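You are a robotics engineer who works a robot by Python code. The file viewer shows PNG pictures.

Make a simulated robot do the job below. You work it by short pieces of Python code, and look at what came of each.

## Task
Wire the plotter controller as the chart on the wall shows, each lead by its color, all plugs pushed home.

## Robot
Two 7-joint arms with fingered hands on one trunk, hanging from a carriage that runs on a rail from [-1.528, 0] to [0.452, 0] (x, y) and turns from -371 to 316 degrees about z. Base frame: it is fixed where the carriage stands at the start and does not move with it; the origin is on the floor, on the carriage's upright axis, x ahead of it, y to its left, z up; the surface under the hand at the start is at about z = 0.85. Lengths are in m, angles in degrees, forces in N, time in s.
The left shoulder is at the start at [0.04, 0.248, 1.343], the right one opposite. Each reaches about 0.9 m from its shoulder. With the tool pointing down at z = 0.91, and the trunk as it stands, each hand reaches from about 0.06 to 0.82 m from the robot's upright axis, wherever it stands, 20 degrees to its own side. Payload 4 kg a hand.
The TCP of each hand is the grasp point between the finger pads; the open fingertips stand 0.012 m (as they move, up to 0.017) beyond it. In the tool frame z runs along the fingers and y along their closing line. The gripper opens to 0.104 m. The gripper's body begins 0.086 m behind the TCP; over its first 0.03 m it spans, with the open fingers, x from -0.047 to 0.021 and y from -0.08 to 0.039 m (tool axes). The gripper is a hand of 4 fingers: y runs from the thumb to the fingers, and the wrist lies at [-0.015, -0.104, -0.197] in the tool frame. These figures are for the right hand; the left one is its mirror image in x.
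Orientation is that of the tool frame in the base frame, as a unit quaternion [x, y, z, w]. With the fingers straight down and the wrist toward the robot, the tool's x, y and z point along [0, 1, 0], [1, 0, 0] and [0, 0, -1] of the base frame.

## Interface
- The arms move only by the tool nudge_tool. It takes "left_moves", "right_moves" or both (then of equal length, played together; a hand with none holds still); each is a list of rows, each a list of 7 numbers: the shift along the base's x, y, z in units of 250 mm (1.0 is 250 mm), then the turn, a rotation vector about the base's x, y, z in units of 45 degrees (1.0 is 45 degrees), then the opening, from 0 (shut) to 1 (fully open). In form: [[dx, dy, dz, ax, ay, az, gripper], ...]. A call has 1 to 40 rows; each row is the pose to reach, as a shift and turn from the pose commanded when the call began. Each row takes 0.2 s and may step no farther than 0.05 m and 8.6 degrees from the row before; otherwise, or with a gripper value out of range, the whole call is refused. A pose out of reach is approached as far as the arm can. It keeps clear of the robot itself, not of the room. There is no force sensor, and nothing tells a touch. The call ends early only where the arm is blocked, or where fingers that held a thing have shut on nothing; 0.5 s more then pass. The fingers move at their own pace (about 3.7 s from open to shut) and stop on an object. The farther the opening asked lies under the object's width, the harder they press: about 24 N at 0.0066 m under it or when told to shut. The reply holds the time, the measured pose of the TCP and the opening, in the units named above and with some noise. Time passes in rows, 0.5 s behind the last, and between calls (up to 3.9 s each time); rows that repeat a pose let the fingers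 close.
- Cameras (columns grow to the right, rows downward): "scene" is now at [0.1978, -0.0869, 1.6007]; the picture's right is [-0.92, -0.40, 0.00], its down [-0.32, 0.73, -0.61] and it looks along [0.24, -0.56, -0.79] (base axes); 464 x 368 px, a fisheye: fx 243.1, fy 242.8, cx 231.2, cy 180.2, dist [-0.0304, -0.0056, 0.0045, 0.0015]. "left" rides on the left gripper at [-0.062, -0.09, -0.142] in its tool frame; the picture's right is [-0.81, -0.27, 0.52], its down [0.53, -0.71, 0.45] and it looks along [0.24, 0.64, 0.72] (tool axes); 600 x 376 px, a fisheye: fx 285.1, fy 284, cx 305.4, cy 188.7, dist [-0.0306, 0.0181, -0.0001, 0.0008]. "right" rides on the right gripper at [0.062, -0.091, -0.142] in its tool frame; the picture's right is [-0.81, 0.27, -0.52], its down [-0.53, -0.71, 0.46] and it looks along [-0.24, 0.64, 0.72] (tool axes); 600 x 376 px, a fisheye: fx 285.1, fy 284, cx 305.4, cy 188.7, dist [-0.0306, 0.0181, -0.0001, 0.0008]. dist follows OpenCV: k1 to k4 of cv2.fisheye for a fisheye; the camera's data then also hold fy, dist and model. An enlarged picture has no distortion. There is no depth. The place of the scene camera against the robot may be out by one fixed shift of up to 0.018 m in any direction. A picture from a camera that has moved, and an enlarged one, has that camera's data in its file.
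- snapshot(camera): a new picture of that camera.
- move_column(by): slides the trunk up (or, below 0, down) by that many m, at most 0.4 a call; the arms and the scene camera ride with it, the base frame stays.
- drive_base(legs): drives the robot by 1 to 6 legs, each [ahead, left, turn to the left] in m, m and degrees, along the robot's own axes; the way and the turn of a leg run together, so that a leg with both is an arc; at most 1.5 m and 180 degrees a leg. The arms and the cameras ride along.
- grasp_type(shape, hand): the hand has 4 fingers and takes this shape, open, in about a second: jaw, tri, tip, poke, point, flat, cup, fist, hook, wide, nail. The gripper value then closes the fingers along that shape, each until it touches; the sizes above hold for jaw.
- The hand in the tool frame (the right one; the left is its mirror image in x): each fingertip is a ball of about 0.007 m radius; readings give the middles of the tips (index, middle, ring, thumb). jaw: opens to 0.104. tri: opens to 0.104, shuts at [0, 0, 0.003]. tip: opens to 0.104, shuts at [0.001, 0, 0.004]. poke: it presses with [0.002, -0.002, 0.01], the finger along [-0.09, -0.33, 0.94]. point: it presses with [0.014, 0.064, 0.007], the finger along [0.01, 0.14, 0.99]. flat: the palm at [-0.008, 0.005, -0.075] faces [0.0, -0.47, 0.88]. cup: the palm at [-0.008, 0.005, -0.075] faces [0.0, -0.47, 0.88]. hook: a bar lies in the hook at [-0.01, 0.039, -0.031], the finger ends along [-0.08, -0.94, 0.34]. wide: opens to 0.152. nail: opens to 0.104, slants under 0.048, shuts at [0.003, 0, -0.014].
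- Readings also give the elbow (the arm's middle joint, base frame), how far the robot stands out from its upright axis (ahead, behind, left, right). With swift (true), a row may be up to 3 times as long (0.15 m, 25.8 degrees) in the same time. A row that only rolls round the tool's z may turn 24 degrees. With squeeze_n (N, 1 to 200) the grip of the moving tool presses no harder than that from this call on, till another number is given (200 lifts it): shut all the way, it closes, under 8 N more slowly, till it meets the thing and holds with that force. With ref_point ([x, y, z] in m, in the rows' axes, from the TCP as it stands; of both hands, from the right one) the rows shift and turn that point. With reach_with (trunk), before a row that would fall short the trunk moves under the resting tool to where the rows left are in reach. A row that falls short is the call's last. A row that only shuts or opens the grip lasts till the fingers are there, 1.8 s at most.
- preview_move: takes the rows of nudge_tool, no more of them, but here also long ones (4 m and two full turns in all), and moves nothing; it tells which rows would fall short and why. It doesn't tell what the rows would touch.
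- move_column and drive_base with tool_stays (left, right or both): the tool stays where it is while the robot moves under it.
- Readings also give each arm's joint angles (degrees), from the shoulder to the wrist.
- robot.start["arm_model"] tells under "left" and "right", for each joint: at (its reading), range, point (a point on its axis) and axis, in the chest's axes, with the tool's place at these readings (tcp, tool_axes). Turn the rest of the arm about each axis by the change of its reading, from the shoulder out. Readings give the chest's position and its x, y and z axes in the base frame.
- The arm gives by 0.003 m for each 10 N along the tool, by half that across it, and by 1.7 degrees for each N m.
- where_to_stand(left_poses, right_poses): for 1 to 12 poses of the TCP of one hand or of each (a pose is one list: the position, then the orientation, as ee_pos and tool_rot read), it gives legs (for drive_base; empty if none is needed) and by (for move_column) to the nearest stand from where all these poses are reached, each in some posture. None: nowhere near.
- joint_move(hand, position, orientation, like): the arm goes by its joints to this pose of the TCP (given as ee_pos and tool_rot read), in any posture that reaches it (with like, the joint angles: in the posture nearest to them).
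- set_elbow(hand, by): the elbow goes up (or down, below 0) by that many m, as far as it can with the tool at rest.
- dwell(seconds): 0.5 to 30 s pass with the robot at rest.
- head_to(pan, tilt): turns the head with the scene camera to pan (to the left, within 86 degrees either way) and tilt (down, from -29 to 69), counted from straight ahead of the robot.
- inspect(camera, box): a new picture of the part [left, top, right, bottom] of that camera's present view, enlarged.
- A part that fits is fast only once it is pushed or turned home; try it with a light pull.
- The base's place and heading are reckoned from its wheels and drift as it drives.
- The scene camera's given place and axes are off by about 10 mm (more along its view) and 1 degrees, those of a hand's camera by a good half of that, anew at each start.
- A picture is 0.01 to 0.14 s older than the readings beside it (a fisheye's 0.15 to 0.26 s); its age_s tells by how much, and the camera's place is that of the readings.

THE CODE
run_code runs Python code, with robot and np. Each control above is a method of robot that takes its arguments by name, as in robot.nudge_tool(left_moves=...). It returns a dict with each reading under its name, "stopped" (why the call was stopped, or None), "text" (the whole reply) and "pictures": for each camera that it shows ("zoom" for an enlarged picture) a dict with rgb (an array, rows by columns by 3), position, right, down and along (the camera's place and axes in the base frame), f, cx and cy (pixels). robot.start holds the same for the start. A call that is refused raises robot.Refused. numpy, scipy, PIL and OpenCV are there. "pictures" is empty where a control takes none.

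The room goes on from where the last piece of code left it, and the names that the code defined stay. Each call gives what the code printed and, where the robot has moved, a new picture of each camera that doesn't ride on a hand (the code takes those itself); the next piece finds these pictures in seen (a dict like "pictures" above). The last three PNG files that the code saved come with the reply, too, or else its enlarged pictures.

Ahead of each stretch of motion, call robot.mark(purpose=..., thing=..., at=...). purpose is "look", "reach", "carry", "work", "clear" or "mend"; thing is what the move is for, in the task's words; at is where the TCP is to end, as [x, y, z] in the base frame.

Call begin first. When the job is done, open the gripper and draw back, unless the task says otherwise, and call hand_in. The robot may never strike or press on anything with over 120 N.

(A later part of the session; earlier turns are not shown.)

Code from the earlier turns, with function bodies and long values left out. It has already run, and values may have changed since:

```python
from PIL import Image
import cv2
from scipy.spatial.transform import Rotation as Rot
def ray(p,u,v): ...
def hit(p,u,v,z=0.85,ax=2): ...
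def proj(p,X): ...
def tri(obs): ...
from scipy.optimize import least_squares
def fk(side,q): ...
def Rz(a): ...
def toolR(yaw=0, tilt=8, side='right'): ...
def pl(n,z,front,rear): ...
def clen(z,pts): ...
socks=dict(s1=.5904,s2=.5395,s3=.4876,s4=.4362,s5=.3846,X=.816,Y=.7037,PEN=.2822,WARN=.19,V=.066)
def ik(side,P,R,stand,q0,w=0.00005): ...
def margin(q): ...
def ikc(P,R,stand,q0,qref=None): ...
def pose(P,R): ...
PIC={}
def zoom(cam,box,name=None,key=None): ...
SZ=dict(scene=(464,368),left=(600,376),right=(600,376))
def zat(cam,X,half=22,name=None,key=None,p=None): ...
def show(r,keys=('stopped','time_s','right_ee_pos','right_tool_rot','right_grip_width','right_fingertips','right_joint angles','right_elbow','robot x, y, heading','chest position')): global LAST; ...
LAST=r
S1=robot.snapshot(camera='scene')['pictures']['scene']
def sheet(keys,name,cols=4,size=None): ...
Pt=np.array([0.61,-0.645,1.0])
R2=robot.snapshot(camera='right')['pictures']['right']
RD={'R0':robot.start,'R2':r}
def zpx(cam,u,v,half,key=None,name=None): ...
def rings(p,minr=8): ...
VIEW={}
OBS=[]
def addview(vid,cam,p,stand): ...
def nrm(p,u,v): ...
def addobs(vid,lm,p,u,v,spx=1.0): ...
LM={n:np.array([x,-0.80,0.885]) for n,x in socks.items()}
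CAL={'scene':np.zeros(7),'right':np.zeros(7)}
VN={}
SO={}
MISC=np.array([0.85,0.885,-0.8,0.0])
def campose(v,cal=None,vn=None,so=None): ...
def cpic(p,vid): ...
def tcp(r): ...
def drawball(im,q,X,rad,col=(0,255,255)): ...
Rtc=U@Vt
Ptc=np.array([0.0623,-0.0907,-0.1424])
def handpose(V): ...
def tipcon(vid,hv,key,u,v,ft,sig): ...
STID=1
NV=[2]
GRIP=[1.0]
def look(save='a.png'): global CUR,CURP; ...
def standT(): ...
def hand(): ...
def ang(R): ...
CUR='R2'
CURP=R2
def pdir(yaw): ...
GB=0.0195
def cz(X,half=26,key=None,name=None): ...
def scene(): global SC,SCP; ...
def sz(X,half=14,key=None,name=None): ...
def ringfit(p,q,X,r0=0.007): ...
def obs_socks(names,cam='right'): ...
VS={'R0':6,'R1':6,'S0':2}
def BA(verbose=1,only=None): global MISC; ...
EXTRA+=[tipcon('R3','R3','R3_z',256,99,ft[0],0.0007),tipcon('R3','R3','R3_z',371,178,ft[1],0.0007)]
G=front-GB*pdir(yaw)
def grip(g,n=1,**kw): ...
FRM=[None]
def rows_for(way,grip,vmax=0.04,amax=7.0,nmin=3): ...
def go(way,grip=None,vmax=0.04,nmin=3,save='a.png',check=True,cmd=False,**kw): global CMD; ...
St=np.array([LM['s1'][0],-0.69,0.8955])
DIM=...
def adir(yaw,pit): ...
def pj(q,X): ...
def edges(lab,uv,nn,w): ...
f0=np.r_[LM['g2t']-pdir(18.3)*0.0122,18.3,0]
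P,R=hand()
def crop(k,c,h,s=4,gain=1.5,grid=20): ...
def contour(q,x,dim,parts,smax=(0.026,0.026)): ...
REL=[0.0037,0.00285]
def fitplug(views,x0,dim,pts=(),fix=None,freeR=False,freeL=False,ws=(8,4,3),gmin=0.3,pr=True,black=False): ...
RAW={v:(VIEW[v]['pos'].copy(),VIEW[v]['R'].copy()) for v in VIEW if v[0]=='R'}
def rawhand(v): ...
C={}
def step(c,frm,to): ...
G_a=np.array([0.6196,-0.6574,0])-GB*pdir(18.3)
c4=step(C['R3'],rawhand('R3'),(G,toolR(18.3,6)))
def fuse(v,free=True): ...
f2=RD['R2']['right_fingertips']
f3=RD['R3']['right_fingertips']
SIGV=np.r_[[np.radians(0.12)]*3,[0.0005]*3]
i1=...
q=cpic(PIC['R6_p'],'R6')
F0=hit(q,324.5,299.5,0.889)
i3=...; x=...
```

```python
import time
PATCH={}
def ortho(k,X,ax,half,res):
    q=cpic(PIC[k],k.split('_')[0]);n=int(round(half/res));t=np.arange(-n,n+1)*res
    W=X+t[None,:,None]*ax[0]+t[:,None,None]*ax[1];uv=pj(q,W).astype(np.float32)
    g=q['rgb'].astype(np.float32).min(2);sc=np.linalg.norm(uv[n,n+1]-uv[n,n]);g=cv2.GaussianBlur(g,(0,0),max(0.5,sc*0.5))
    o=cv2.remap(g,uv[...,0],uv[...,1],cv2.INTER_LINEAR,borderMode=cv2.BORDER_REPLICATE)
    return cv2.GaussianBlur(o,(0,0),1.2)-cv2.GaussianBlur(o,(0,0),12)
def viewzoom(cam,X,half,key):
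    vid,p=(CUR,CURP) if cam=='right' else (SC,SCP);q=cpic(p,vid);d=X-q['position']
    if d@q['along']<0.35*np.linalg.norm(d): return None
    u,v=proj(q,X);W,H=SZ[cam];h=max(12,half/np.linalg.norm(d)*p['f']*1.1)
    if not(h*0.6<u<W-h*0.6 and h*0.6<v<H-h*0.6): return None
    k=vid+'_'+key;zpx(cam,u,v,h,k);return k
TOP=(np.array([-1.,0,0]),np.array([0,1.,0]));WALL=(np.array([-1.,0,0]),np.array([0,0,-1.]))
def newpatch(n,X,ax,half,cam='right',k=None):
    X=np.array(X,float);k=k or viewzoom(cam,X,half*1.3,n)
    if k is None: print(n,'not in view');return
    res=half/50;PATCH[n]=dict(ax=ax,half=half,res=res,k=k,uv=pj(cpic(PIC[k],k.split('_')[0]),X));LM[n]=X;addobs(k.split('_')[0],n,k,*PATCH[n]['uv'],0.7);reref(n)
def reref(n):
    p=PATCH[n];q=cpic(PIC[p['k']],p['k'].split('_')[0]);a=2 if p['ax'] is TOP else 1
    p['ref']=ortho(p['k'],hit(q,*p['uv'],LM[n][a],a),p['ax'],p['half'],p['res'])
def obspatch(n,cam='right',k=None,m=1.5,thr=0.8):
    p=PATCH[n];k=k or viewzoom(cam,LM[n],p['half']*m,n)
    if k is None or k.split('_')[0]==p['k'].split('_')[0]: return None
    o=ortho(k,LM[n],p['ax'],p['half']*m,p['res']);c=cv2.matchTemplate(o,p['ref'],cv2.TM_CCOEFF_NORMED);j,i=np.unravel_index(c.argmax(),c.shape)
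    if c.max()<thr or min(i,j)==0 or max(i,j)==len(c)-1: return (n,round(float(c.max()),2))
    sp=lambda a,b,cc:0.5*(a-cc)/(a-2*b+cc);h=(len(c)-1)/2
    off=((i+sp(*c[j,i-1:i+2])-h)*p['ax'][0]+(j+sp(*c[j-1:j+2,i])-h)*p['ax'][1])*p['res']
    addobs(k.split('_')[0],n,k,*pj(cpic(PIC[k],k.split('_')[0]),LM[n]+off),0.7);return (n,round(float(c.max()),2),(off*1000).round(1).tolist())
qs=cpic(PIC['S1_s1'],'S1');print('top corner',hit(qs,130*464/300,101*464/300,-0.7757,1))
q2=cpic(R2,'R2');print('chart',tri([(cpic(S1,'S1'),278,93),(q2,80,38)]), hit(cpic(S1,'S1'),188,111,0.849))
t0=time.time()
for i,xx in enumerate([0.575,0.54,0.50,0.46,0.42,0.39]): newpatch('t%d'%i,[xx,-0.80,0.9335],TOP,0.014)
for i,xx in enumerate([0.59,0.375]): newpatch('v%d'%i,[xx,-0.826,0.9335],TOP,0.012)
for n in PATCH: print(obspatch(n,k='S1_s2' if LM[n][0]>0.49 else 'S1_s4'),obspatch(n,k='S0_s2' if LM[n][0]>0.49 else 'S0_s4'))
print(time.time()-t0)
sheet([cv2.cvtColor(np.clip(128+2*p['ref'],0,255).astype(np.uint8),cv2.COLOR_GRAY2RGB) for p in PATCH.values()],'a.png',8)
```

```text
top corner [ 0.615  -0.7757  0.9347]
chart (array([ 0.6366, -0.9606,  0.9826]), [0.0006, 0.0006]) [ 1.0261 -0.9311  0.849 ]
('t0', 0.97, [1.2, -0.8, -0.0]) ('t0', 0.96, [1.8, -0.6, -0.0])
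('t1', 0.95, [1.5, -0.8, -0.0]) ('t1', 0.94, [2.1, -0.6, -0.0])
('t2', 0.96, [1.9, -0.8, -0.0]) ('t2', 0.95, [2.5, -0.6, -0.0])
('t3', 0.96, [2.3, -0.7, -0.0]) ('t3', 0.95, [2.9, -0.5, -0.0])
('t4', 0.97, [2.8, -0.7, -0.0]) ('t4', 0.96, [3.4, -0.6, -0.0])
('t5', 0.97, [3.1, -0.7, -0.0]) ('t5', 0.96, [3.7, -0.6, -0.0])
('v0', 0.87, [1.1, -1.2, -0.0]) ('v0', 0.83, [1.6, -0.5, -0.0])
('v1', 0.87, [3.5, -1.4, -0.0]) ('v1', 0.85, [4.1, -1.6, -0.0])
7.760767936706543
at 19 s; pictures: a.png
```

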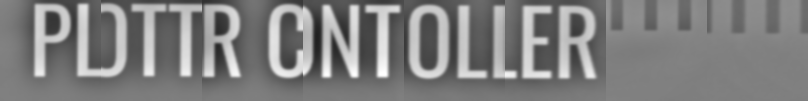

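```python
for n in('v0','v1'):
    PATCH.pop(n);OBS[:]=[o for o in OBS if o[1]!=n]
BA(1)
for n in PATCH: reref(n);print(n,LM[n])
x,i3=fitplug([('R6_p','bf',(.012,.012),1),('S6_z','re',None,2)],x[:5],DIM['g'],[('R6_p','tip',172.5,233.5,1)],freeL=True);print(LM['s1'],VN['R6'])
DIM['g'][2]=0.01365
CC=C['R6']
def pnp(vid=None):
    vid=vid or CUR;V=VIEW[vid];ob=[o for o in OBS if o[0]==vid]
    if not ob: print('no obs');return
    X=np.array([LM[o[1]] for o in ob]);D=np.array([o[2] for o in ob]);sg=np.array([o[3] for o in ob])[:,None]
    def f(vn):
        t,R=campose(V,None,vn,SO.get(V['stand']));P=(X-t)@R;P[:,:2]*=1+CAL[V['cam']][6];P/=np.linalg.norm(P,axis=1)[:,None]
        return np.r_[((P-D)/sg).ravel(),vn/SIGV/VS.get(vid,1)]
    s=least_squares(f,np.zeros(6),x_scale=1e-3);VN[vid]=s.x;print('pnp',vid,np.degrees(s.x[:3]).round(2),(s.x[3:]*1000).round(2),'chi2',round(2*s.cost,1),'n',len(ob))
def hand(vid=None):
    "best estimate of the hand pose in the map"
    vid=vid or CUR;V=VIEW[vid];t,R=campose(V,np.zeros(7),VN.get(vid),SO.get(V['stand']));R=R@Rtc.T;return t-R@Ptc,R
def cmd():
    Q,t=standT();return Q@CC[0]+t,Q@CC[1]
def look(save='a.png',free=True):
    global CUR,CURP
    NV[0]+=1;CUR='R%d'%NV[0];CURP=robot.snapshot(camera='right')['pictures']['right'];PIC[CUR]=CURP
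    addview(CUR,'right',CURP,STID);RD[CUR]=LAST;RAW[CUR]=(VIEW[CUR]['pos'].copy(),VIEW[CUR]['R'].copy());C[CUR]=CC;fuse(CUR,free)
    if save: Image.fromarray(CURP['rgb']).save(save)
    a,b=rawhand(CUR),tcp(LAST)
    print(CUR,'cmd',cmd()[0],ang(cmd()[1]),'pic-cmd',((a[0]-CC[0])*1000).round(1),'read-cmd',((b[0]-CC[0])*1000).round(1),'dang',((ang(a[1])+ang(b[1]))/2-ang(CC[1])).round(2));scene()
def scene():
    global SC,SCP
    if 'S%d'%NV[0] in VIEW: return
    SC='S%d'%NV[0];SCP=robot.snapshot(camera='scene')['pictures']['scene'];addview(SC,'scene',SCP,STID);VS[SC]=0.08
def play(rows,check=True,**kw):
    global CC
    if check:
        t=robot.preview_move(right_moves=rows)['text']
        if 'every row is in reach' not in t: raise RuntimeError('PREVIEW '+t)
    r=robot.nudge_tool(right_moves=rows,**kw);e=np.array(rows[-1]);GRIP[0]=e[6]
    CC=(CC[0]+e[:3]*0.25,Rot.from_rotvec(np.radians(e[3:6]*45)).as_matrix()@CC[1])
    show(r,('stopped','time_s','right_grip_width','right_fingertips','right_joint angles'))
    if r['stopped']: print(r['text'])
    return r
def mkrows(way,grip=None,vmax=0.04,nmin=3):
    FRM[0]=cmd();return rows_for(way,GRIP[0] if grip is None else grip,vmax,nmin=nmin)
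def go(way,grip=None,vmax=0.04,nmin=3,save='a.png',free=True,**kw):
    r=play(mkrows(way,grip,vmax,nmin),**kw);look(save,free);return r
def grip(g,n=1,free=False,**kw):
    play([[0,0,0,0,0,0,g]]*n,False,**kw);look(None,free)
def inhand(x):
    "store the plug's pose in the hand"
    global IH
    P,R=hand();IH=(R.T@(x[:3]-P),R.T@adir(x[3],x[4]),x[6]);print('in hand F',IH[0],'axis',IH[1])
def plugnow():
    P,R=hand();a=R@IH[1];return np.r_[P+R@IH[0],np.degrees(np.arctan2(a[0],-a[1])),np.degrees(np.arcsin(a[2]))]
def target(n,gap,rot=True):
    "command that puts the pin tip gap before socket n, square to the face"
    P,R=hand();a=R@IH[1];tip=P+R@IH[0]+a*IH[2];b=np.array([MISC[3],-1,0]);b/=np.linalg.norm(b)
    dR=Rot.from_rotvec(np.cross(a,b)*rot).as_matrix();Pn=LM[n]-b*gap+dR@(P-tip);c=cmd()
    return c[0]+Pn-P,dR@c[1]
def locate(names=None):
    print([obspatch(n) for n in (names or PATCH)]);pnp()
inhand(x)
T=target('s1',0.003);print(T[0],ang(T[1]))
go([T],vmax=0.02)
locate()
xp=plugnow();print('pred',xp,xp[:3]+adir(*xp[3:])*IH[2]-LM['s1'])
k1=cz(xp[:3],30,'p');k2=sz(xp[:3]+[0,0.02,0],12)
sheet([k1,k2],'b.png',2)
```

```text
chi2 29.2 n 364 138
scene [-0.2252 -0.3056  0.3208] [-0.0027  0.0156  0.0003 -0.0006]
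right [ 0.1065 -0.1318  0.0548] [-0.0067 -0.0034 -0.0055 -0.0007]
stands {0: array([-0.0002,  0.0018, -0.0005])}
table,sockz,y,slope [ 0.8494  0.8893 -0.7752 -0.0033] [0.0011 0.001  0.0009 0.005 ]
t0 [ 0.5762 -0.7993  0.9348]
t1 [ 0.5416 -0.7993  0.9348]
t2 [ 0.5021 -0.7993  0.9348]
t3 [ 0.4626 -0.7993  0.9348]
t4 [ 0.4232 -0.7993  0.9348]
t5 [ 0.3935 -0.7993  0.9348]
F [ 0.5851 -0.7084  0.8889] yaw,pitch [ 3.26 -0.74] R,L [ 6.246 13.644] tip [ 0.5859 -0.722   0.8887] sd [0.11 0.05 0.19] [0.13 0.17] cost 8.6
[ 0.5821 -0.7756  0.8893] [ 0.0005 -0.0013  0.0004  0.0002  0.     -0.0007]
in hand F [ 0.0178 -0.0028  0.0078] axis [ 0.9916 -0.0601  0.1143]
[ 0.5798 -0.7401  0.8954] [-3.66  6.62  0.2 ]
stopped None
time_s 20.2
right_grip_width 0.0061
right_fingertips [[0.008, 0.0079, 0.0041], [-0.0093, 0.0102, 0.0029], [-0.0256, -0.005, -0.0654], [-0.0007, -0.0111, 0.0017]]
right_joint angles [-17.0, 98.8, -19.2, 83.9, -91.1, 90.1, -10.3]
R7 cmd [ 0.5798 -0.7401  0.8954] [-3.66  6.62  0.2 ] pic-cmd [ 1.  -1.2  0.2] read-cmd [-0.9 -0.1  0.6] dang [0.12 0.13 0.01]
[('t0', 0.99, [0.0, -1.6, -0.0]), ('t1', 0.98, [-0.2, -1.5, 0.0]), ('t2', 0.97, [-0.4, -1.3, 0.0]), ('t3', 0.98, [-0.9, -1.2, 0.0]), ('t4', 0.98, [-1.4, -1.0, 0.0]), ('t5', 0.98, [-1.8, -0.9, 0.0])]
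pnp R7 [ 0.17 -0.15  0.19] [-0.57  1.55 -0.07] chi2 19.1 n 6
pred [ 0.5812 -0.7574  0.8897  0.0152 -0.0766] [-0.0009  0.0045  0.0004]
at 20 s; pictures: scene, a.png, b.png
```

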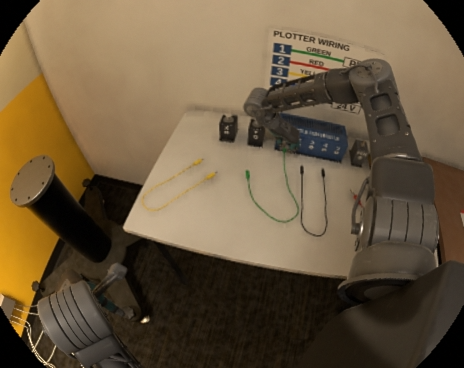

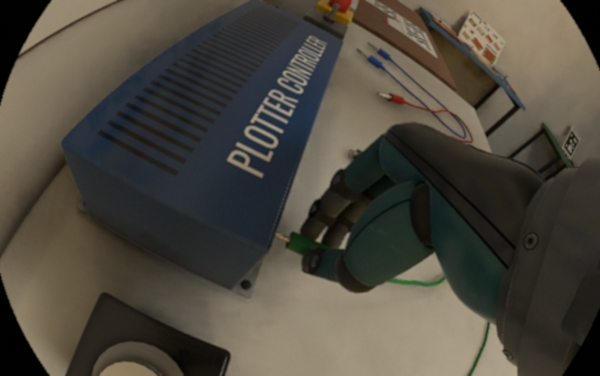

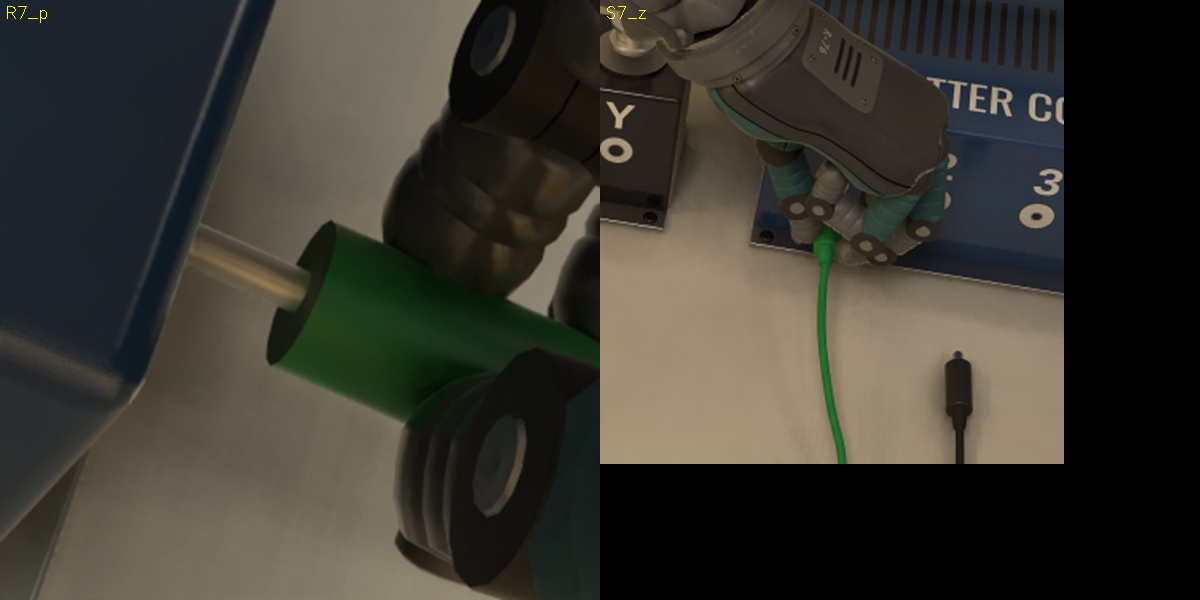

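```python
locate();xp=plugnow();print('pred',xp,xp[:3]+adir(*xp[3:])*IH[2]-LM['s1'])
print(PIC['R7_t0']['position'],CURP['position'],PIC['R7_t0']['age_s'])
obs_socks(['s3','Y'],'scene')
k1=cz(xp[:3],30,'p');k2=sz(xp[:3]+[0,0.02,0],12)
x,i3=fitplug([(k1,'bf',(.012,.012),1)],xp,DIM['g'])
x,i3=fitplug([(k1,'bf',(.012,.012),1),(k2,'re',None,2)],xp,DIM['g']);print(LM['s1'])
sheet(i3,'a.png',2)
```

```text
[('t0', 0.99, [0.1, 0.0, 0.0]), ('t1', 0.98, [0.1, 0.0, 0.0]), ('t2', 0.98, [0.1, 0.0, 0.0]), ('t3', 0.98, [-0.0, 0.0, 0.0]), ('t4', 0.99, [-0.0, 0.1, 0.0]), ('t5', 0.98, [-0.1, 0.1, 0.0])]
pnp R7 [ 0.17 -0.15  0.18] [-0.64  1.5  -0.11] chi2 17.5 n 6
pred [ 0.5811 -0.7575  0.8897  0.0055 -0.0708] [-0.0009  0.0044  0.0004]
[ 0.6692 -0.7918  1.044 ] [ 0.6692 -0.7918  1.044 ] 0.184
S7_s3 off mm [-0.    0.   -0.01] px [-0.  0.] r 8.12 inl 0.93
S7_Y off mm [0.09 0.   0.12] px [-0.2 -0.2] r 8.42 inl 0.99
F [ 0.581  -0.7574  0.8893] yaw,pitch [ 0.04 -0.03] R,L [ 6.25 13.65] tip [ 0.581  -0.771   0.8893] sd [0.31 0.14 0.55] [0.15 0.18] cost 3.7
F [ 0.5808 -0.7573  0.889 ] yaw,pitch [0.06 0.01] R,L [ 6.256 13.65 ] tip [ 0.5808 -0.771   0.889 ] sd [0.1  0.05 0.16] [0.14 0.17] cost 6.8
[ 0.5821 -0.7756  0.8893]
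at 20 s; pictures: a.png
```

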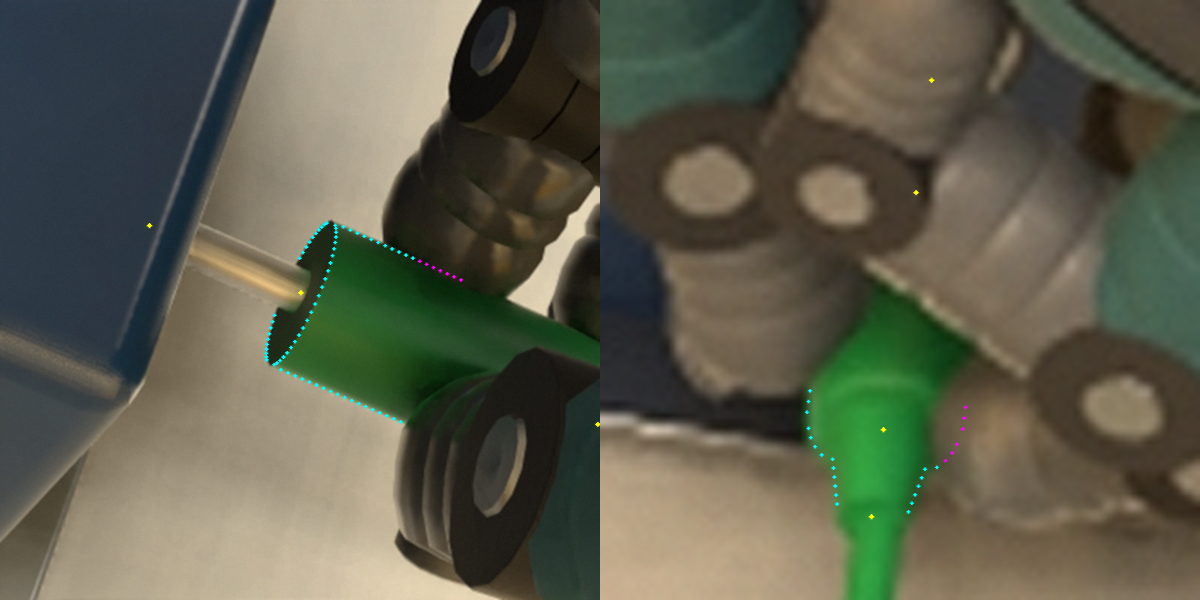

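```python
inhand(x)
def meas(n,col,sm=(.012,.012),sc=True,loc=None,tip=None):
    global x
    if loc!=[]: locate(loc)
    xp=plugnow();print('pred tip-sock',((xp[:3]+adir(*xp[3:])*IH[2]-LM[n])*1000).round(2),xp[3:].round(2))
    k1=cz(xp[:3],30,'p');k2=sz(xp[:3]+[0,0.02,0],12);bl=col=='k'
    x,i3=fitplug([(k1,'bf',sm,1)],xp,DIM[col],black=bl)
    if sc: x,i3=fitplug([(k1,'bf',sm,1),(k2,'re',None,2)],x[:5],DIM[col],black=bl)
    else: i3.append(k2)
    print('meas tip-sock',((x[:3]+adir(*x[3:5])*x[6]-LM[n])*1000).round(2));sheet(i3,'b.png',2)
T=target('s1',0.001,False)
robot.mark(purpose='work',thing='green lead',at=target('s1',-0.0136,False)[0].tolist())
go([T],vmax=0.004,save=None)
meas('s1','g')
```

```text
in hand F [ 0.0176 -0.0025  0.0085] axis [ 0.9917 -0.0611  0.113 ]
stopped None
time_s 21.1
right_grip_width 0.0061
right_fingertips [[0.008, 0.0079, 0.0041], [-0.0093, 0.0102, 0.0029], [-0.0256, -0.005, -0.0654], [-0.0007, -0.0111, 0.0017]]
right_joint angles [-17.6, 97.6, -17.3, 82.9, -92.4, 91.2, -10.8]
R8 cmd [ 0.5811 -0.7437  0.8957] [-3.66  6.62  0.2 ] pic-cmd [2.4 0.1 1. ] read-cmd [0.1 0.8 0. ] dang [ 0.22  0.19 -0.09]
[('t0', 0.99, [1.5, -0.2, -0.0]), ('t1', 0.98, [1.3, -0.2, -0.0]), ('t2', 0.98, [1.1, -0.3, -0.0]), ('t3', 0.98, [0.8, -0.3, -0.0]), ('t4', 0.99, [0.6, -0.3, -0.0]), ('t5', 0.99, [0.3, -0.3, -0.0])]
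pnp R8 [ 0.02 -0.11 -0.03] [-1.69  0.15  0.09] chi2 13.8 n 6
pred tip-sock [-0.46  0.12  0.26] [-0.1   0.19]
F [ 0.5819 -0.7619  0.89  ] yaw,pitch [-0.14  0.11] R,L [ 6.25 13.65] tip [ 0.5819 -0.7756  0.89  ] sd [0.32 0.15 0.57] [0.15 0.18] cost 3.8
F [ 0.5812 -0.7616  0.8886] yaw,pitch [0.08 0.21] R,L [ 6.269 13.65 ] tip [ 0.5812 -0.7752  0.8886] sd [0.11 0.05 0.18] [0.15 0.18] cost 12.3
meas tip-sock [-0.87  0.34 -0.65]
at 21 s; pictures: scene, b.png
```

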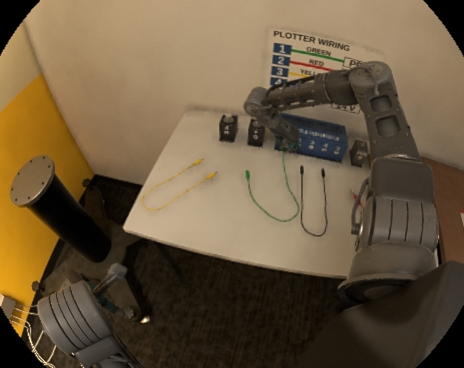

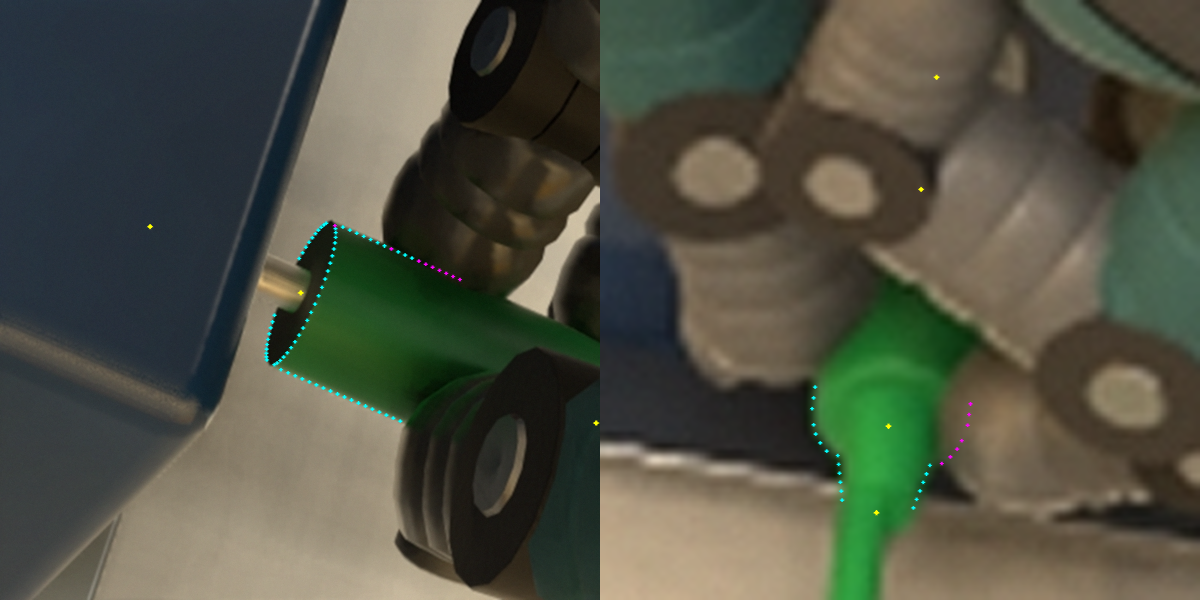

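```python
c=cmd()
rows=[[*(np.array(d)/250),0,0,0,0] for d in [(0.6,-0.8,0),(0.7,-2.5,0),(0.7,-5,0)]]
play(rows,False);look(None,False)
locate();xp=plugnow();print('pred tip-sock',((xp[:3]+adir(*xp[3:])*IH[2]-LM['s1'])*1000).round(2),xp[3:].round(2))
def both(n,name='b.png'):
    xp=plugnow();k1=cz(xp[:3],30,'p');k2=sz(LM[n]+[0,0.03,0],12)
    q=cpic(PIC[k2],SC);uv=pj(q,[LM[n]+[0,s,0] for s in(0,0.028,0.038)]);c=np.clip(np.round(uv[1]).astype(int)-60,0,344)
    im=cv2.resize(np.clip(q['rgb']*1.6,0,255).astype(np.uint8)[c[1]:c[1]+120,c[0]:c[0]+120],None,fx=5,fy=5,interpolation=cv2.INTER_CUBIC)
    th=np.linspace(0,2*np.pi,24);ring=pj(q,LM[n]+np.c_[0.00625*np.cos(th),0*th+0.028,0.00625*np.sin(th)])
    for t in (np.r_[uv,ring]-c+.5)*5-.5: cv2.circle(im,tuple(np.round(t*8).astype(int)),10,(255,255,0),-1,cv2.LINE_AA,3)
    q=cpic(PIC[k1],CUR);i1=np.clip(q['rgb']*1.6,0,255).astype(np.uint8)
    for t in pj(q,contour(q,xp,[RB[0],.002,IH[2]],'bf',(.012,.012))[0]): cv2.circle(i1,tuple(np.round(t*8).astype(int)),8,(0,255,255),-1,cv2.LINE_AA,3)
    sheet([i1,im],name,2)
RB=[0.00625];both('s1')
```

```text
stopped None
time_s 22.0
right_grip_width 0.0061
right_fingertips [[0.008, 0.0079, 0.0041], [-0.0093, 0.0102, 0.0029], [-0.0249, -0.004, -0.0663], [-0.0007, -0.0111, 0.0017]]
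right_joint angles [-18.1, 96.7, -15.8, 81.9, -93.4, 92.1, -11.5]
R9 cmd [ 0.5818 -0.7487  0.8957] [-3.66  6.62  0.2 ] pic-cmd [0.7 1.5 1.1] read-cmd [-1.6  2.1  0.4] dang [0.21 0.08 0.02]
[('t0', 0.98, [-1.0, -0.6, 0.0]), ('t1', 0.98, [-1.4, -0.7, 0.0]), ('t2', 0.96, [-1.8, -0.8, 0.0]), ('t3', 0.97, [-2.3, -0.9, 0.0]), ('t4', 0.98, [-2.8, -0.9, 0.0]), ('t5', 0.98, [-3.2, -0.9, 0.0])]
pnp R9 [ 0.04 -0.1  -0.1 ] [ 0.07  0.43 -0.71] chi2 1.7 n 6
pred tip-sock [ 0.95 -2.85  0.  ] [-0.08  0.14]
at 22 s; pictures: scene, b.png
```

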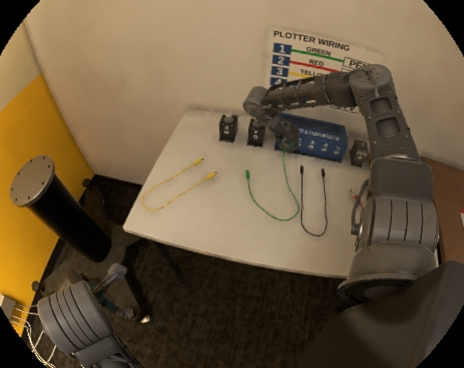

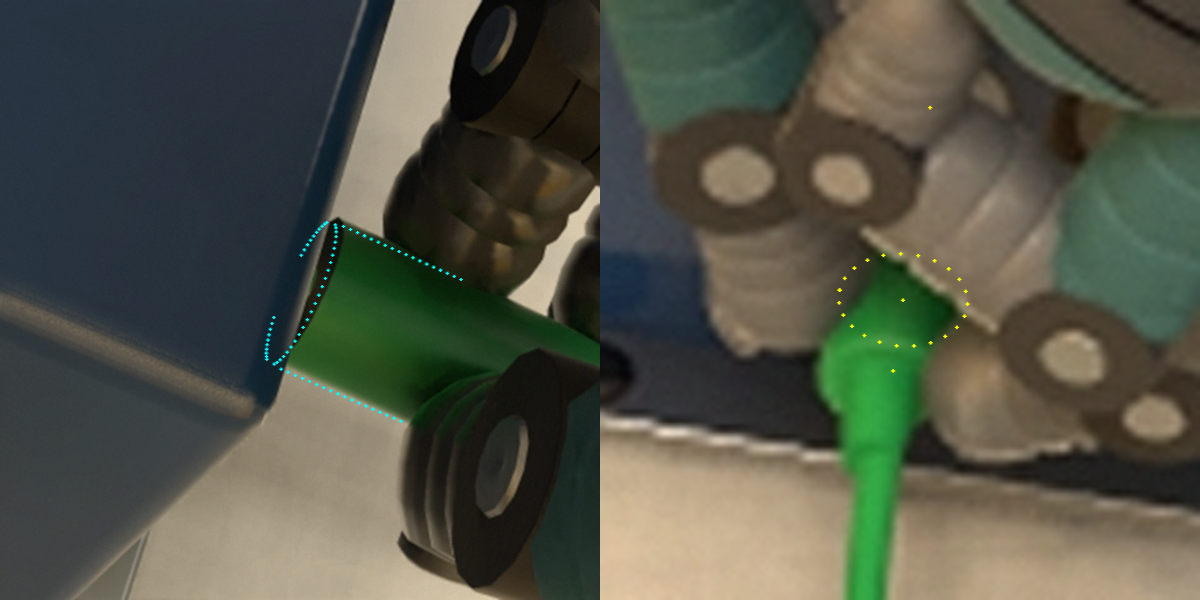

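```python
def nud(ds,g=None,**kw):
    Q,_=standT();play([[*map(float,(np.array(d)/250)@Q),0,0,0,float(GRIP[0] if g is None else g)] for d in ds],False,**kw);look(None,False)
def status(n,loc=None):
    if loc!=[]: locate(loc)
    xp=plugnow();print('pred tip-sock',((xp[:3]+adir(*xp[3:])*IH[2]-LM[n])*1000).round(2),xp[3:].round(2),'hand-cmd',((hand()[0]-cmd()[0])*1000).round(1));both(n)
nud([(-0.2,-1.5,0),(-0.3,-3.5,0)]);status('s1')
```

```text
stopped None
time_s 22.9
right_grip_width 0.006
right_fingertips [[0.0074, 0.0082, 0.0039], [-0.0093, 0.0102, 0.0029], [-0.0249, -0.004, -0.0663], [-0.0007, -0.0111, 0.0017]]
right_joint angles [-18.7, 95.5, -14.0, 80.8, -94.6, 93.2, -12.4]
R10 cmd [ 0.5815 -0.7522  0.8957] [-3.66  6.62  0.2 ] pic-cmd [0.2 0.6 0.8] read-cmd [-0.1  1.9  0.8] dang [ 0.04 -0.04  0.03]
[('t0', 0.98, [-0.6, 0.1, 0.0]), ('t1', 0.97, [-1.0, -0.0, 0.0]), ('t2', 0.97, [-1.5, -0.0, 0.0]), ('t3', 0.98, [-2.0, -0.1, 0.0]), ('t4', 0.98, [-2.5, -0.1, 0.0]), ('t5', 0.98, [-2.9, -0.1, 0.0])]
pnp R10 [-0.02 -0.08 -0.07] [-0.41 -0.05 -0.87] chi2 2.2 n 6
pred tip-sock [ 0.53 -7.58 -0.18] [-0.21  0.08] hand-cmd [-0.1  1.3 -0.2]
at 23 s; pictures: scene, b.png
```

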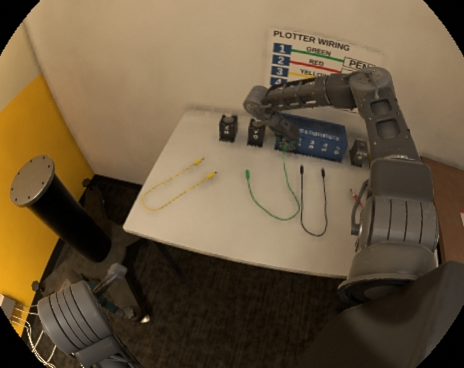

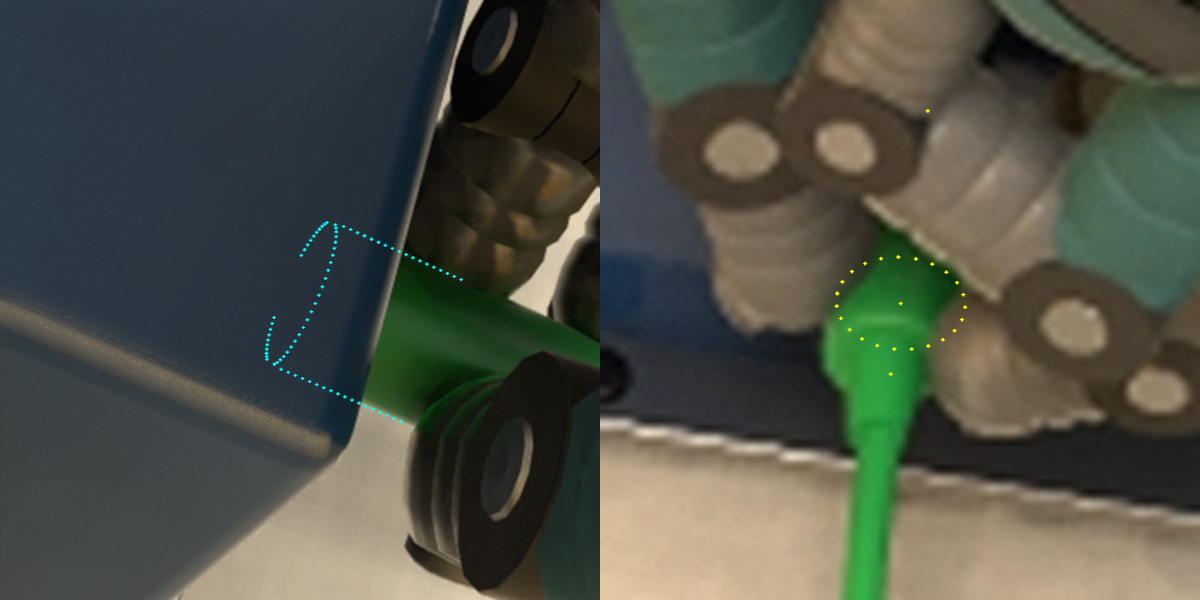

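```python
nud([(0,-2.5,0),(-0.1,-6,0),(-0.1,-9,0),(-0.1,-10.8,0)]);status('s1')
```

```text
stopped None
time_s 24.1
right_grip_width 0.0055
right_fingertips [[0.0083, 0.0076, 0.0048], [-0.0081, 0.0096, 0.0034], [-0.0249, -0.004, -0.0663], [-0.0057, -0.0105, 0.0014]]
right_joint angles [-19.5, 91.4, -8.6, 78.4, -99.2, 97.1, -14.4]
R11 cmd [ 0.5814 -0.763   0.8957] [-3.66  6.62  0.2 ] pic-cmd [ 0.5  5.6 -0.2] read-cmd [-1.2  6.6 -0.4] dang [-0.1  -0.41  0.31]
[('t0', 0.98, [-0.1, -0.2, 0.0]), ('t1', 0.97, [-0.5, -0.3, 0.0]), ('t2', 0.97, [-0.9, -0.3, 0.0]), ('t3', 0.98, [-1.4, -0.5, 0.0]), ('t4', 0.98, [-1.9, -0.5, 0.0]), ('t5', 0.98, [-2.2, -0.5, 0.0])]
pnp R11 [ 0.01 -0.08 -0.11] [-0.76  0.18 -0.74] chi2 2.7 n 6
pred tip-sock [ -0.43 -13.13  -1.35] [-0.42 -0.32] hand-cmd [-0.8  6.5 -1.1]
at 24 s; pictures: scene, b.png
```

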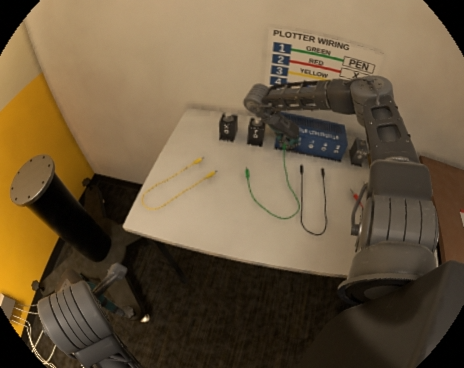

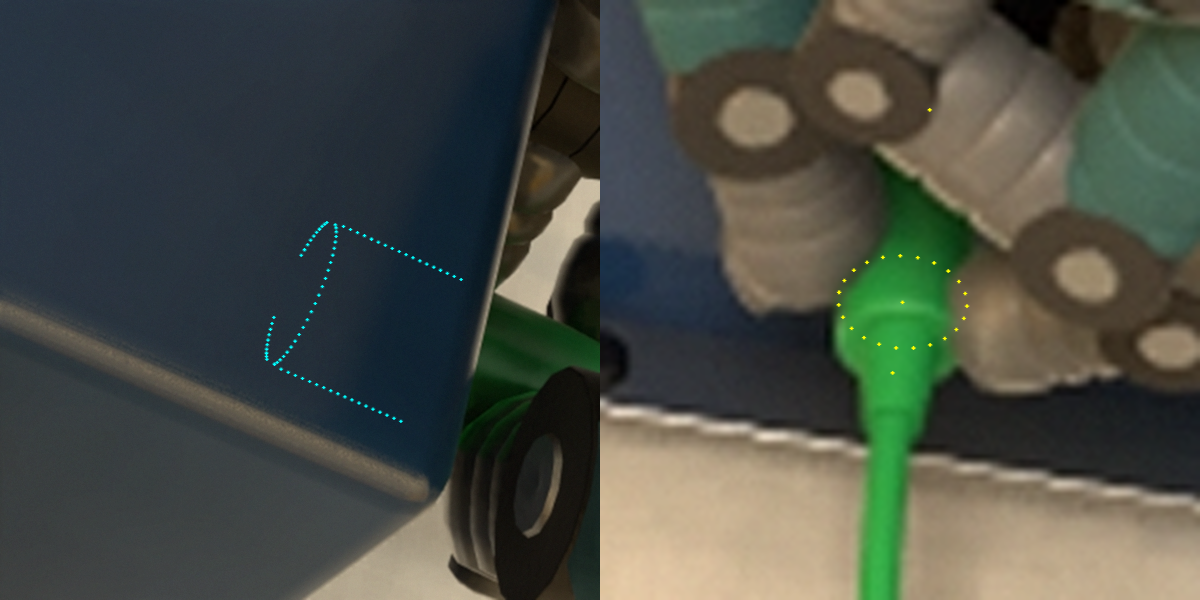

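```python
print(LAST['text'])
def fixscene(vid,k,names):
    q=cpic(PIC[k],vid)
    for n in names:
        uv=pj(q,LM[n]);rs=[r_ for r_ in rings(PIC[k]) if np.hypot(*(r_[:2]-uv))<25]
        if rs:
            X,rad,ok=ringfit(PIC[k],q,hit(q,rs[0][0],rs[0][1],LM[n][1],1));addobs(vid,n,k,*pj(q,X),0.5)
    VS[vid]=1;pnp(vid)
ims=[]
for i in(7,8,9,10,11):
    k='S%d_z'%i;fixscene('S%d'%i,k,['Y','s3']);q=cpic(PIC[k],'S%d'%i);uv=pj(q,LM['s1']+[0,0.028,0])
    M=np.array([[5,0,200-5*uv[0]],[0,5,200-5*uv[1]]]);im=cv2.warpAffine(np.clip(q['rgb']*1.6,0,255).astype(np.uint8),M,(400,500),flags=cv2.INTER_CUBIC)
    for s in np.arange(0.028,0.06,0.005): cv2.circle(im,tuple(np.round((pj(q,LM['s1']+[0,s,0])-uv)*5+200).astype(int)),2,(255,255,0),-1)
    ims.append(im);print(q['position'])
sheet(ims,'a.png',5)
k=cz(hand()[0]+[0,0,0.03],110,'w');k2=sz(hand()[0]+[0.03,0,0.06],35,'w');sheet([k,k2],'b.png',2)
```

```text
time_s: 24.1
left_ee_pos: [0.8946, -0.0946, 1.0497]
left_tool_rot: [0.767, 0.642, 0.001, 0.0]
left_grip_width: 0.1034
left_shape: jaw
left_fingertips: [[-0.0065, 0.0579, 0.003], [0.0115, 0.0585, 0.0041], [0.0284, 0.0604, 0.0006], [-0.0002, -0.0584, 0.0018]]
left_joint angles: [26.4, -10.0, -38.2, 118.0, -15.9, -114.9, 30.1]
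left_elbow: [0.6755, 0.1373, 0.9792]
right_ee_pos: [0.5802, -0.7564, 0.8953]
right_tool_rot: [-0.682, 0.729, -0.034, -0.043]
right_grip_width: 0.0055
right_shape: tri
right_fingertips: [[0.0083, 0.0076, 0.0048], [-0.0081, 0.0096, 0.0034], [-0.0249, -0.004, -0.0663], [-0.0057, -0.0105, 0.0014]]
right_joint angles: [-19.5, 91.4, -8.6, 78.4, -99.2, 97.1, -14.4]
right_elbow: [0.4114, -0.5777, 1.2456]
right joints allow a turn about the tool's z of: [230.0, -110.0]
trunk travel left (down, up): [-0.375, 0.388]
robot x, y, heading: [0.4445, 0.0008, -10.1]
stands out: [0.535, 0.094, 0.315, 0.769]
chest position: [0.4444, 0.0013, 1.2529]
chest axes: [[0.9844, -0.1761, -0.0007], [0.1761, 0.9844, 0.0014], [0.0004, -0.0015, 1.0]]
head pan, tilt: [-66.5, 52.5]
pnp S7 [0. 0. 0.] [-0.   -0.02 -0.02] chi2 0.0 n 2
[ 0.6242 -0.108   1.501 ]
pnp S8 [-0.  0.  0.] [-0.   -0.02 -0.02] chi2 0.0 n 2
[ 0.6242 -0.108   1.501 ]
pnp S9 [-0.02  0.01 -0.01] [-0.02 -0.05 -0.01] chi2 0.1 n 2
[ 0.6242 -0.1078  1.5009]
pnp S10 [-0.02  0.02 -0.01] [-0.02 -0.04 -0.01] chi2 0.1 n 2
[ 0.6242 -0.1076  1.5009]
pnp S11 [ 0.07  0.05 -0.03] [-0.06  0.04 -0.06] chi2 0.6 n 2
[ 0.6239 -0.1069  1.5008]
at 24 s; pictures: a.png, b.png
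```

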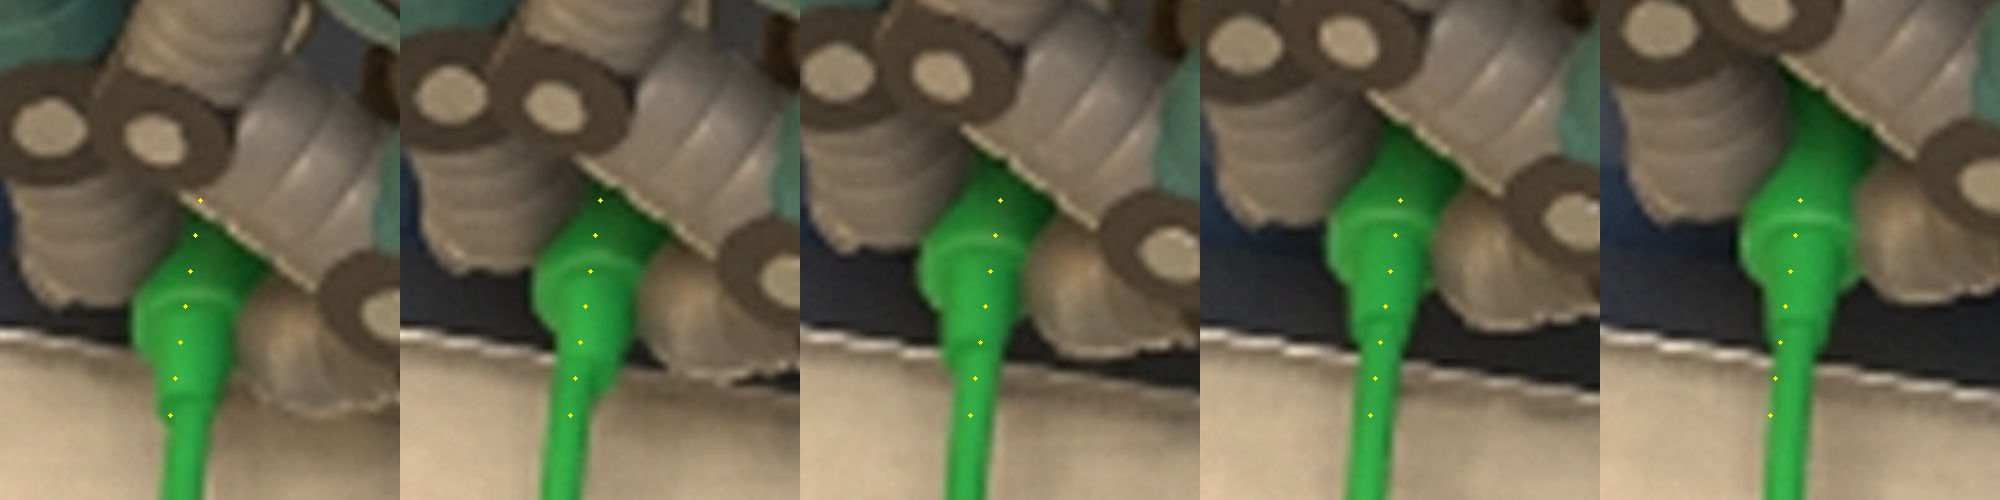

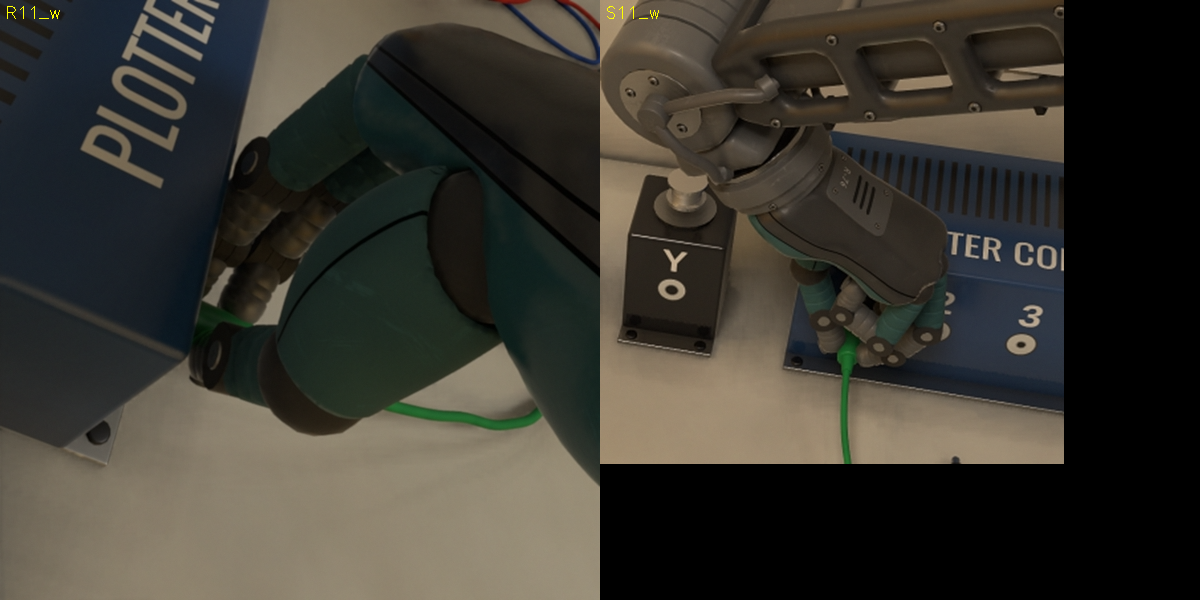

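```python
def depthview(n,names=('Y','s3')):
    k=sz(LM[n]+[0,0.03,0],12);fixscene(SC,k,names);q=cpic(PIC[k],SC);uv=pj(q,LM[n]+[0,0.028,0])
    M=np.array([[5,0,300-5*uv[0]],[0,5,330-5*uv[1]]]);im=cv2.warpAffine(np.clip(q['rgb']*1.7,0,255).astype(np.uint8),M,(600,600),flags=cv2.INTER_CUBIC)
    th=np.linspace(0,2*np.pi,24);pts=np.r_[[LM[n]+[0,s,0] for s in np.r_[0,np.arange(0.028,0.06,0.005)]],LM[n]+np.c_[RB[0]*np.cos(th),0*th+0.028,RB[0]*np.sin(th)]]
    for t in (pj(q,pts)-uv)*5+[300,330]: cv2.circle(im,tuple(np.round(t*8).astype(int)),11,(255,255,0),-1,cv2.LINE_AA,3)
    return im
def both(n,name='b.png',names=None):
    xp=plugnow();k1=cz(xp[:3]+[0,0.008,0],30,'p');q=cpic(PIC[k1],CUR);i1=np.clip(q['rgb']*1.6,0,255).astype(np.uint8)
    for t in pj(q,contour(q,xp,[RB[0],.002,IH[2]],'bf',(.026,.012))[0]): cv2.circle(i1,tuple(np.round(t*8).astype(int)),8,(0,255,255),-1,cv2.LINE_AA,3)
    for t in pj(q,contour(q,np.r_[LM[n],0,0],[RB[0],.002,IH[2]],'b',(.028,.028))[0])[::2]: cv2.circle(i1,tuple(np.round(t*8).astype(int)),8,(255,255,0),-1,cv2.LINE_AA,3)
    sheet([i1,depthview(n,names or [s for s in socks if s not in USED and s!=n])],name,2)
USED=set()
nud([(0.4,0,0.8),(0.7,0,1.5),(0.7,0,1.5)]);status('s1')
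```

```text
stopped None
time_s 25.1
right_grip_width 0.0048
right_fingertips [[0.0117, 0.0074, 0.0033], [-0.0081, 0.0096, 0.0034], [-0.0249, -0.004, -0.0663], [-0.0048, -0.0101, 0.0018]]
right_joint angles [-19.4, 91.1, -8.2, 78.3, -99.4, 97.7, -14.4]
R12 cmd [ 0.5821 -0.763   0.8972] [-3.66  6.62  0.2 ] pic-cmd [-1.5  6.9 -1.1] read-cmd [-2.5  6.3 -2.1] dang [-0.34 -0.46  0.46]
[('t0', 0.99, [-0.4, 0.6, 0.0]), ('t1', 0.97, [-0.5, 0.5, 0.0]), ('t2', 0.97, [-0.7, 0.5, 0.0]), ('t3', 0.97, [-1.0, 0.5, 0.0]), ('t4', 0.98, [-1.2, 0.4, 0.0]), ('t5', 0.98, [-1.5, 0.4, 0.0])]
pnp R12 [-0.06 -0.06 -0.07] [-0.12 -0.51 -0.28] chi2 1.4 n 6
pred tip-sock [ -0.97 -13.56  -0.72] [-0.63 -0.31] hand-cmd [-1.9  6.  -2. ]
pnp S12 [0.01 0.01 0.  ] [-0.01 -0.01 -0.02] chi2 0.0 n 2
at 25 s; pictures: scene, b.png
```

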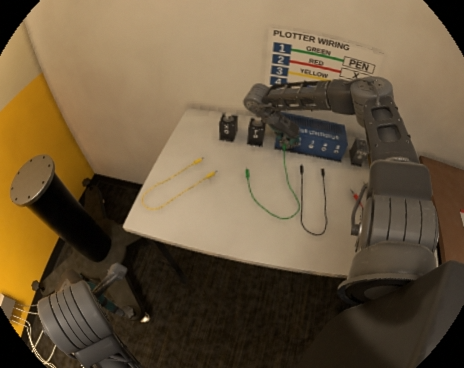

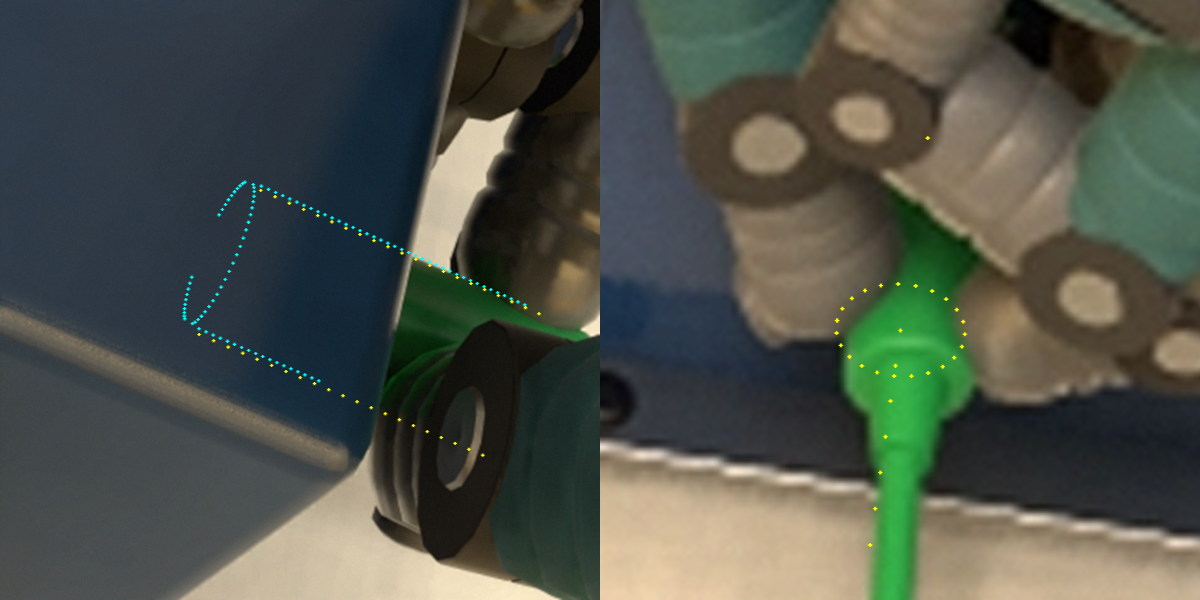

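```python
robot.mark(purpose='mend',thing='green lead',at=[0.5815,-0.747,0.893])
nud([(-0.3,3,-0.5),(-0.6,6.5,-1.0)]);status('s1');import shutil;shutil.copy('b.png','a.png')
grip(0.19,free=True);status('s1')
```

```text
stopped None
time_s 26.0
right_grip_width 0.0046
right_fingertips [[0.0129, 0.0074, 0.004], [-0.0081, 0.0096, 0.0034], [-0.0249, -0.004, -0.0663], [-0.0042, -0.0095, 0.002]]
right_joint angles [-19.6, 92.5, -10.1, 79.2, -97.9, 95.8, -13.4]
R13 cmd [ 0.5815 -0.7565  0.8962] [-3.66  6.62  0.2 ] pic-cmd [1.  1.1 1.1] read-cmd [-0.6  1.8 -0.4] dang [-0.15 -0.12  0.28]
[('t0', 0.98, [1.0, 0.6, 0.0]), ('t1', 0.97, [0.8, 0.5, 0.0]), ('t2', 0.97, [0.6, 0.5, 0.0]), ('t3', 0.98, [0.3, 0.3, 0.0]), ('t4', 0.99, [0.0, 0.3, 0.0]), ('t5', 0.99, [-0.2, 0.2, 0.0])]
pnp R13 [-0.07 -0.09 -0.13] [-1.41 -0.62 -0.14] chi2 3.1 n 6
pred tip-sock [ -0.45 -12.29   0.5 ] [-0.49  0.04] hand-cmd [-0.9  0.8  0. ]
pnp S13 [-0.01  0.01  0.01] [ 0.   -0.04 -0.02] chi2 0.1 n 2
stopped None
time_s 27.4
right_grip_width 0.0216
right_fingertips [[0.0088, 0.0178, 0.0044], [-0.0096, 0.0174, 0.0042], [-0.0252, -0.0071, -0.0553], [-0.0001, -0.0182, 0.0025]]
right_joint angles [-19.6, 93.0, -10.7, 79.4, -97.5, 94.9, -13.3]
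R14 cmd [ 0.5815 -0.7565  0.8962] [-3.66  6.62  0.2 ] pic-cmd [0.8 0.5 0.9] read-cmd [-0.3 -0.   0.6] dang [ 0.07  0.02 -0.02]
[('t0', 0.98, [-0.2, 0.5, 0.0]), ('t1', 0.96, [-0.4, 0.5, 0.0]), ('t2', 0.97, [-0.7, 0.5, 0.0]), ('t3', 0.97, [-1.0, 0.5, 0.0]), ('t4', 0.98, [-1.2, 0.4, 0.0]), ('t5', 0.98, [-1.4, 0.4, 0.0])]
pnp R14 [-0.04 -0.07 -0.02] [-0.34 -0.34 -0.36] chi2 2.6 n 6
pred tip-sock [  0.64 -13.43   0.44] [-0.16  0.16] hand-cmd [-0.  -0.3 -0.1]
pnp S14 [0. 0. 0.] [-0.   -0.02 -0.03] chi2 0.1 n 2
at 27 s; pictures: scene, a.png, b.png
```

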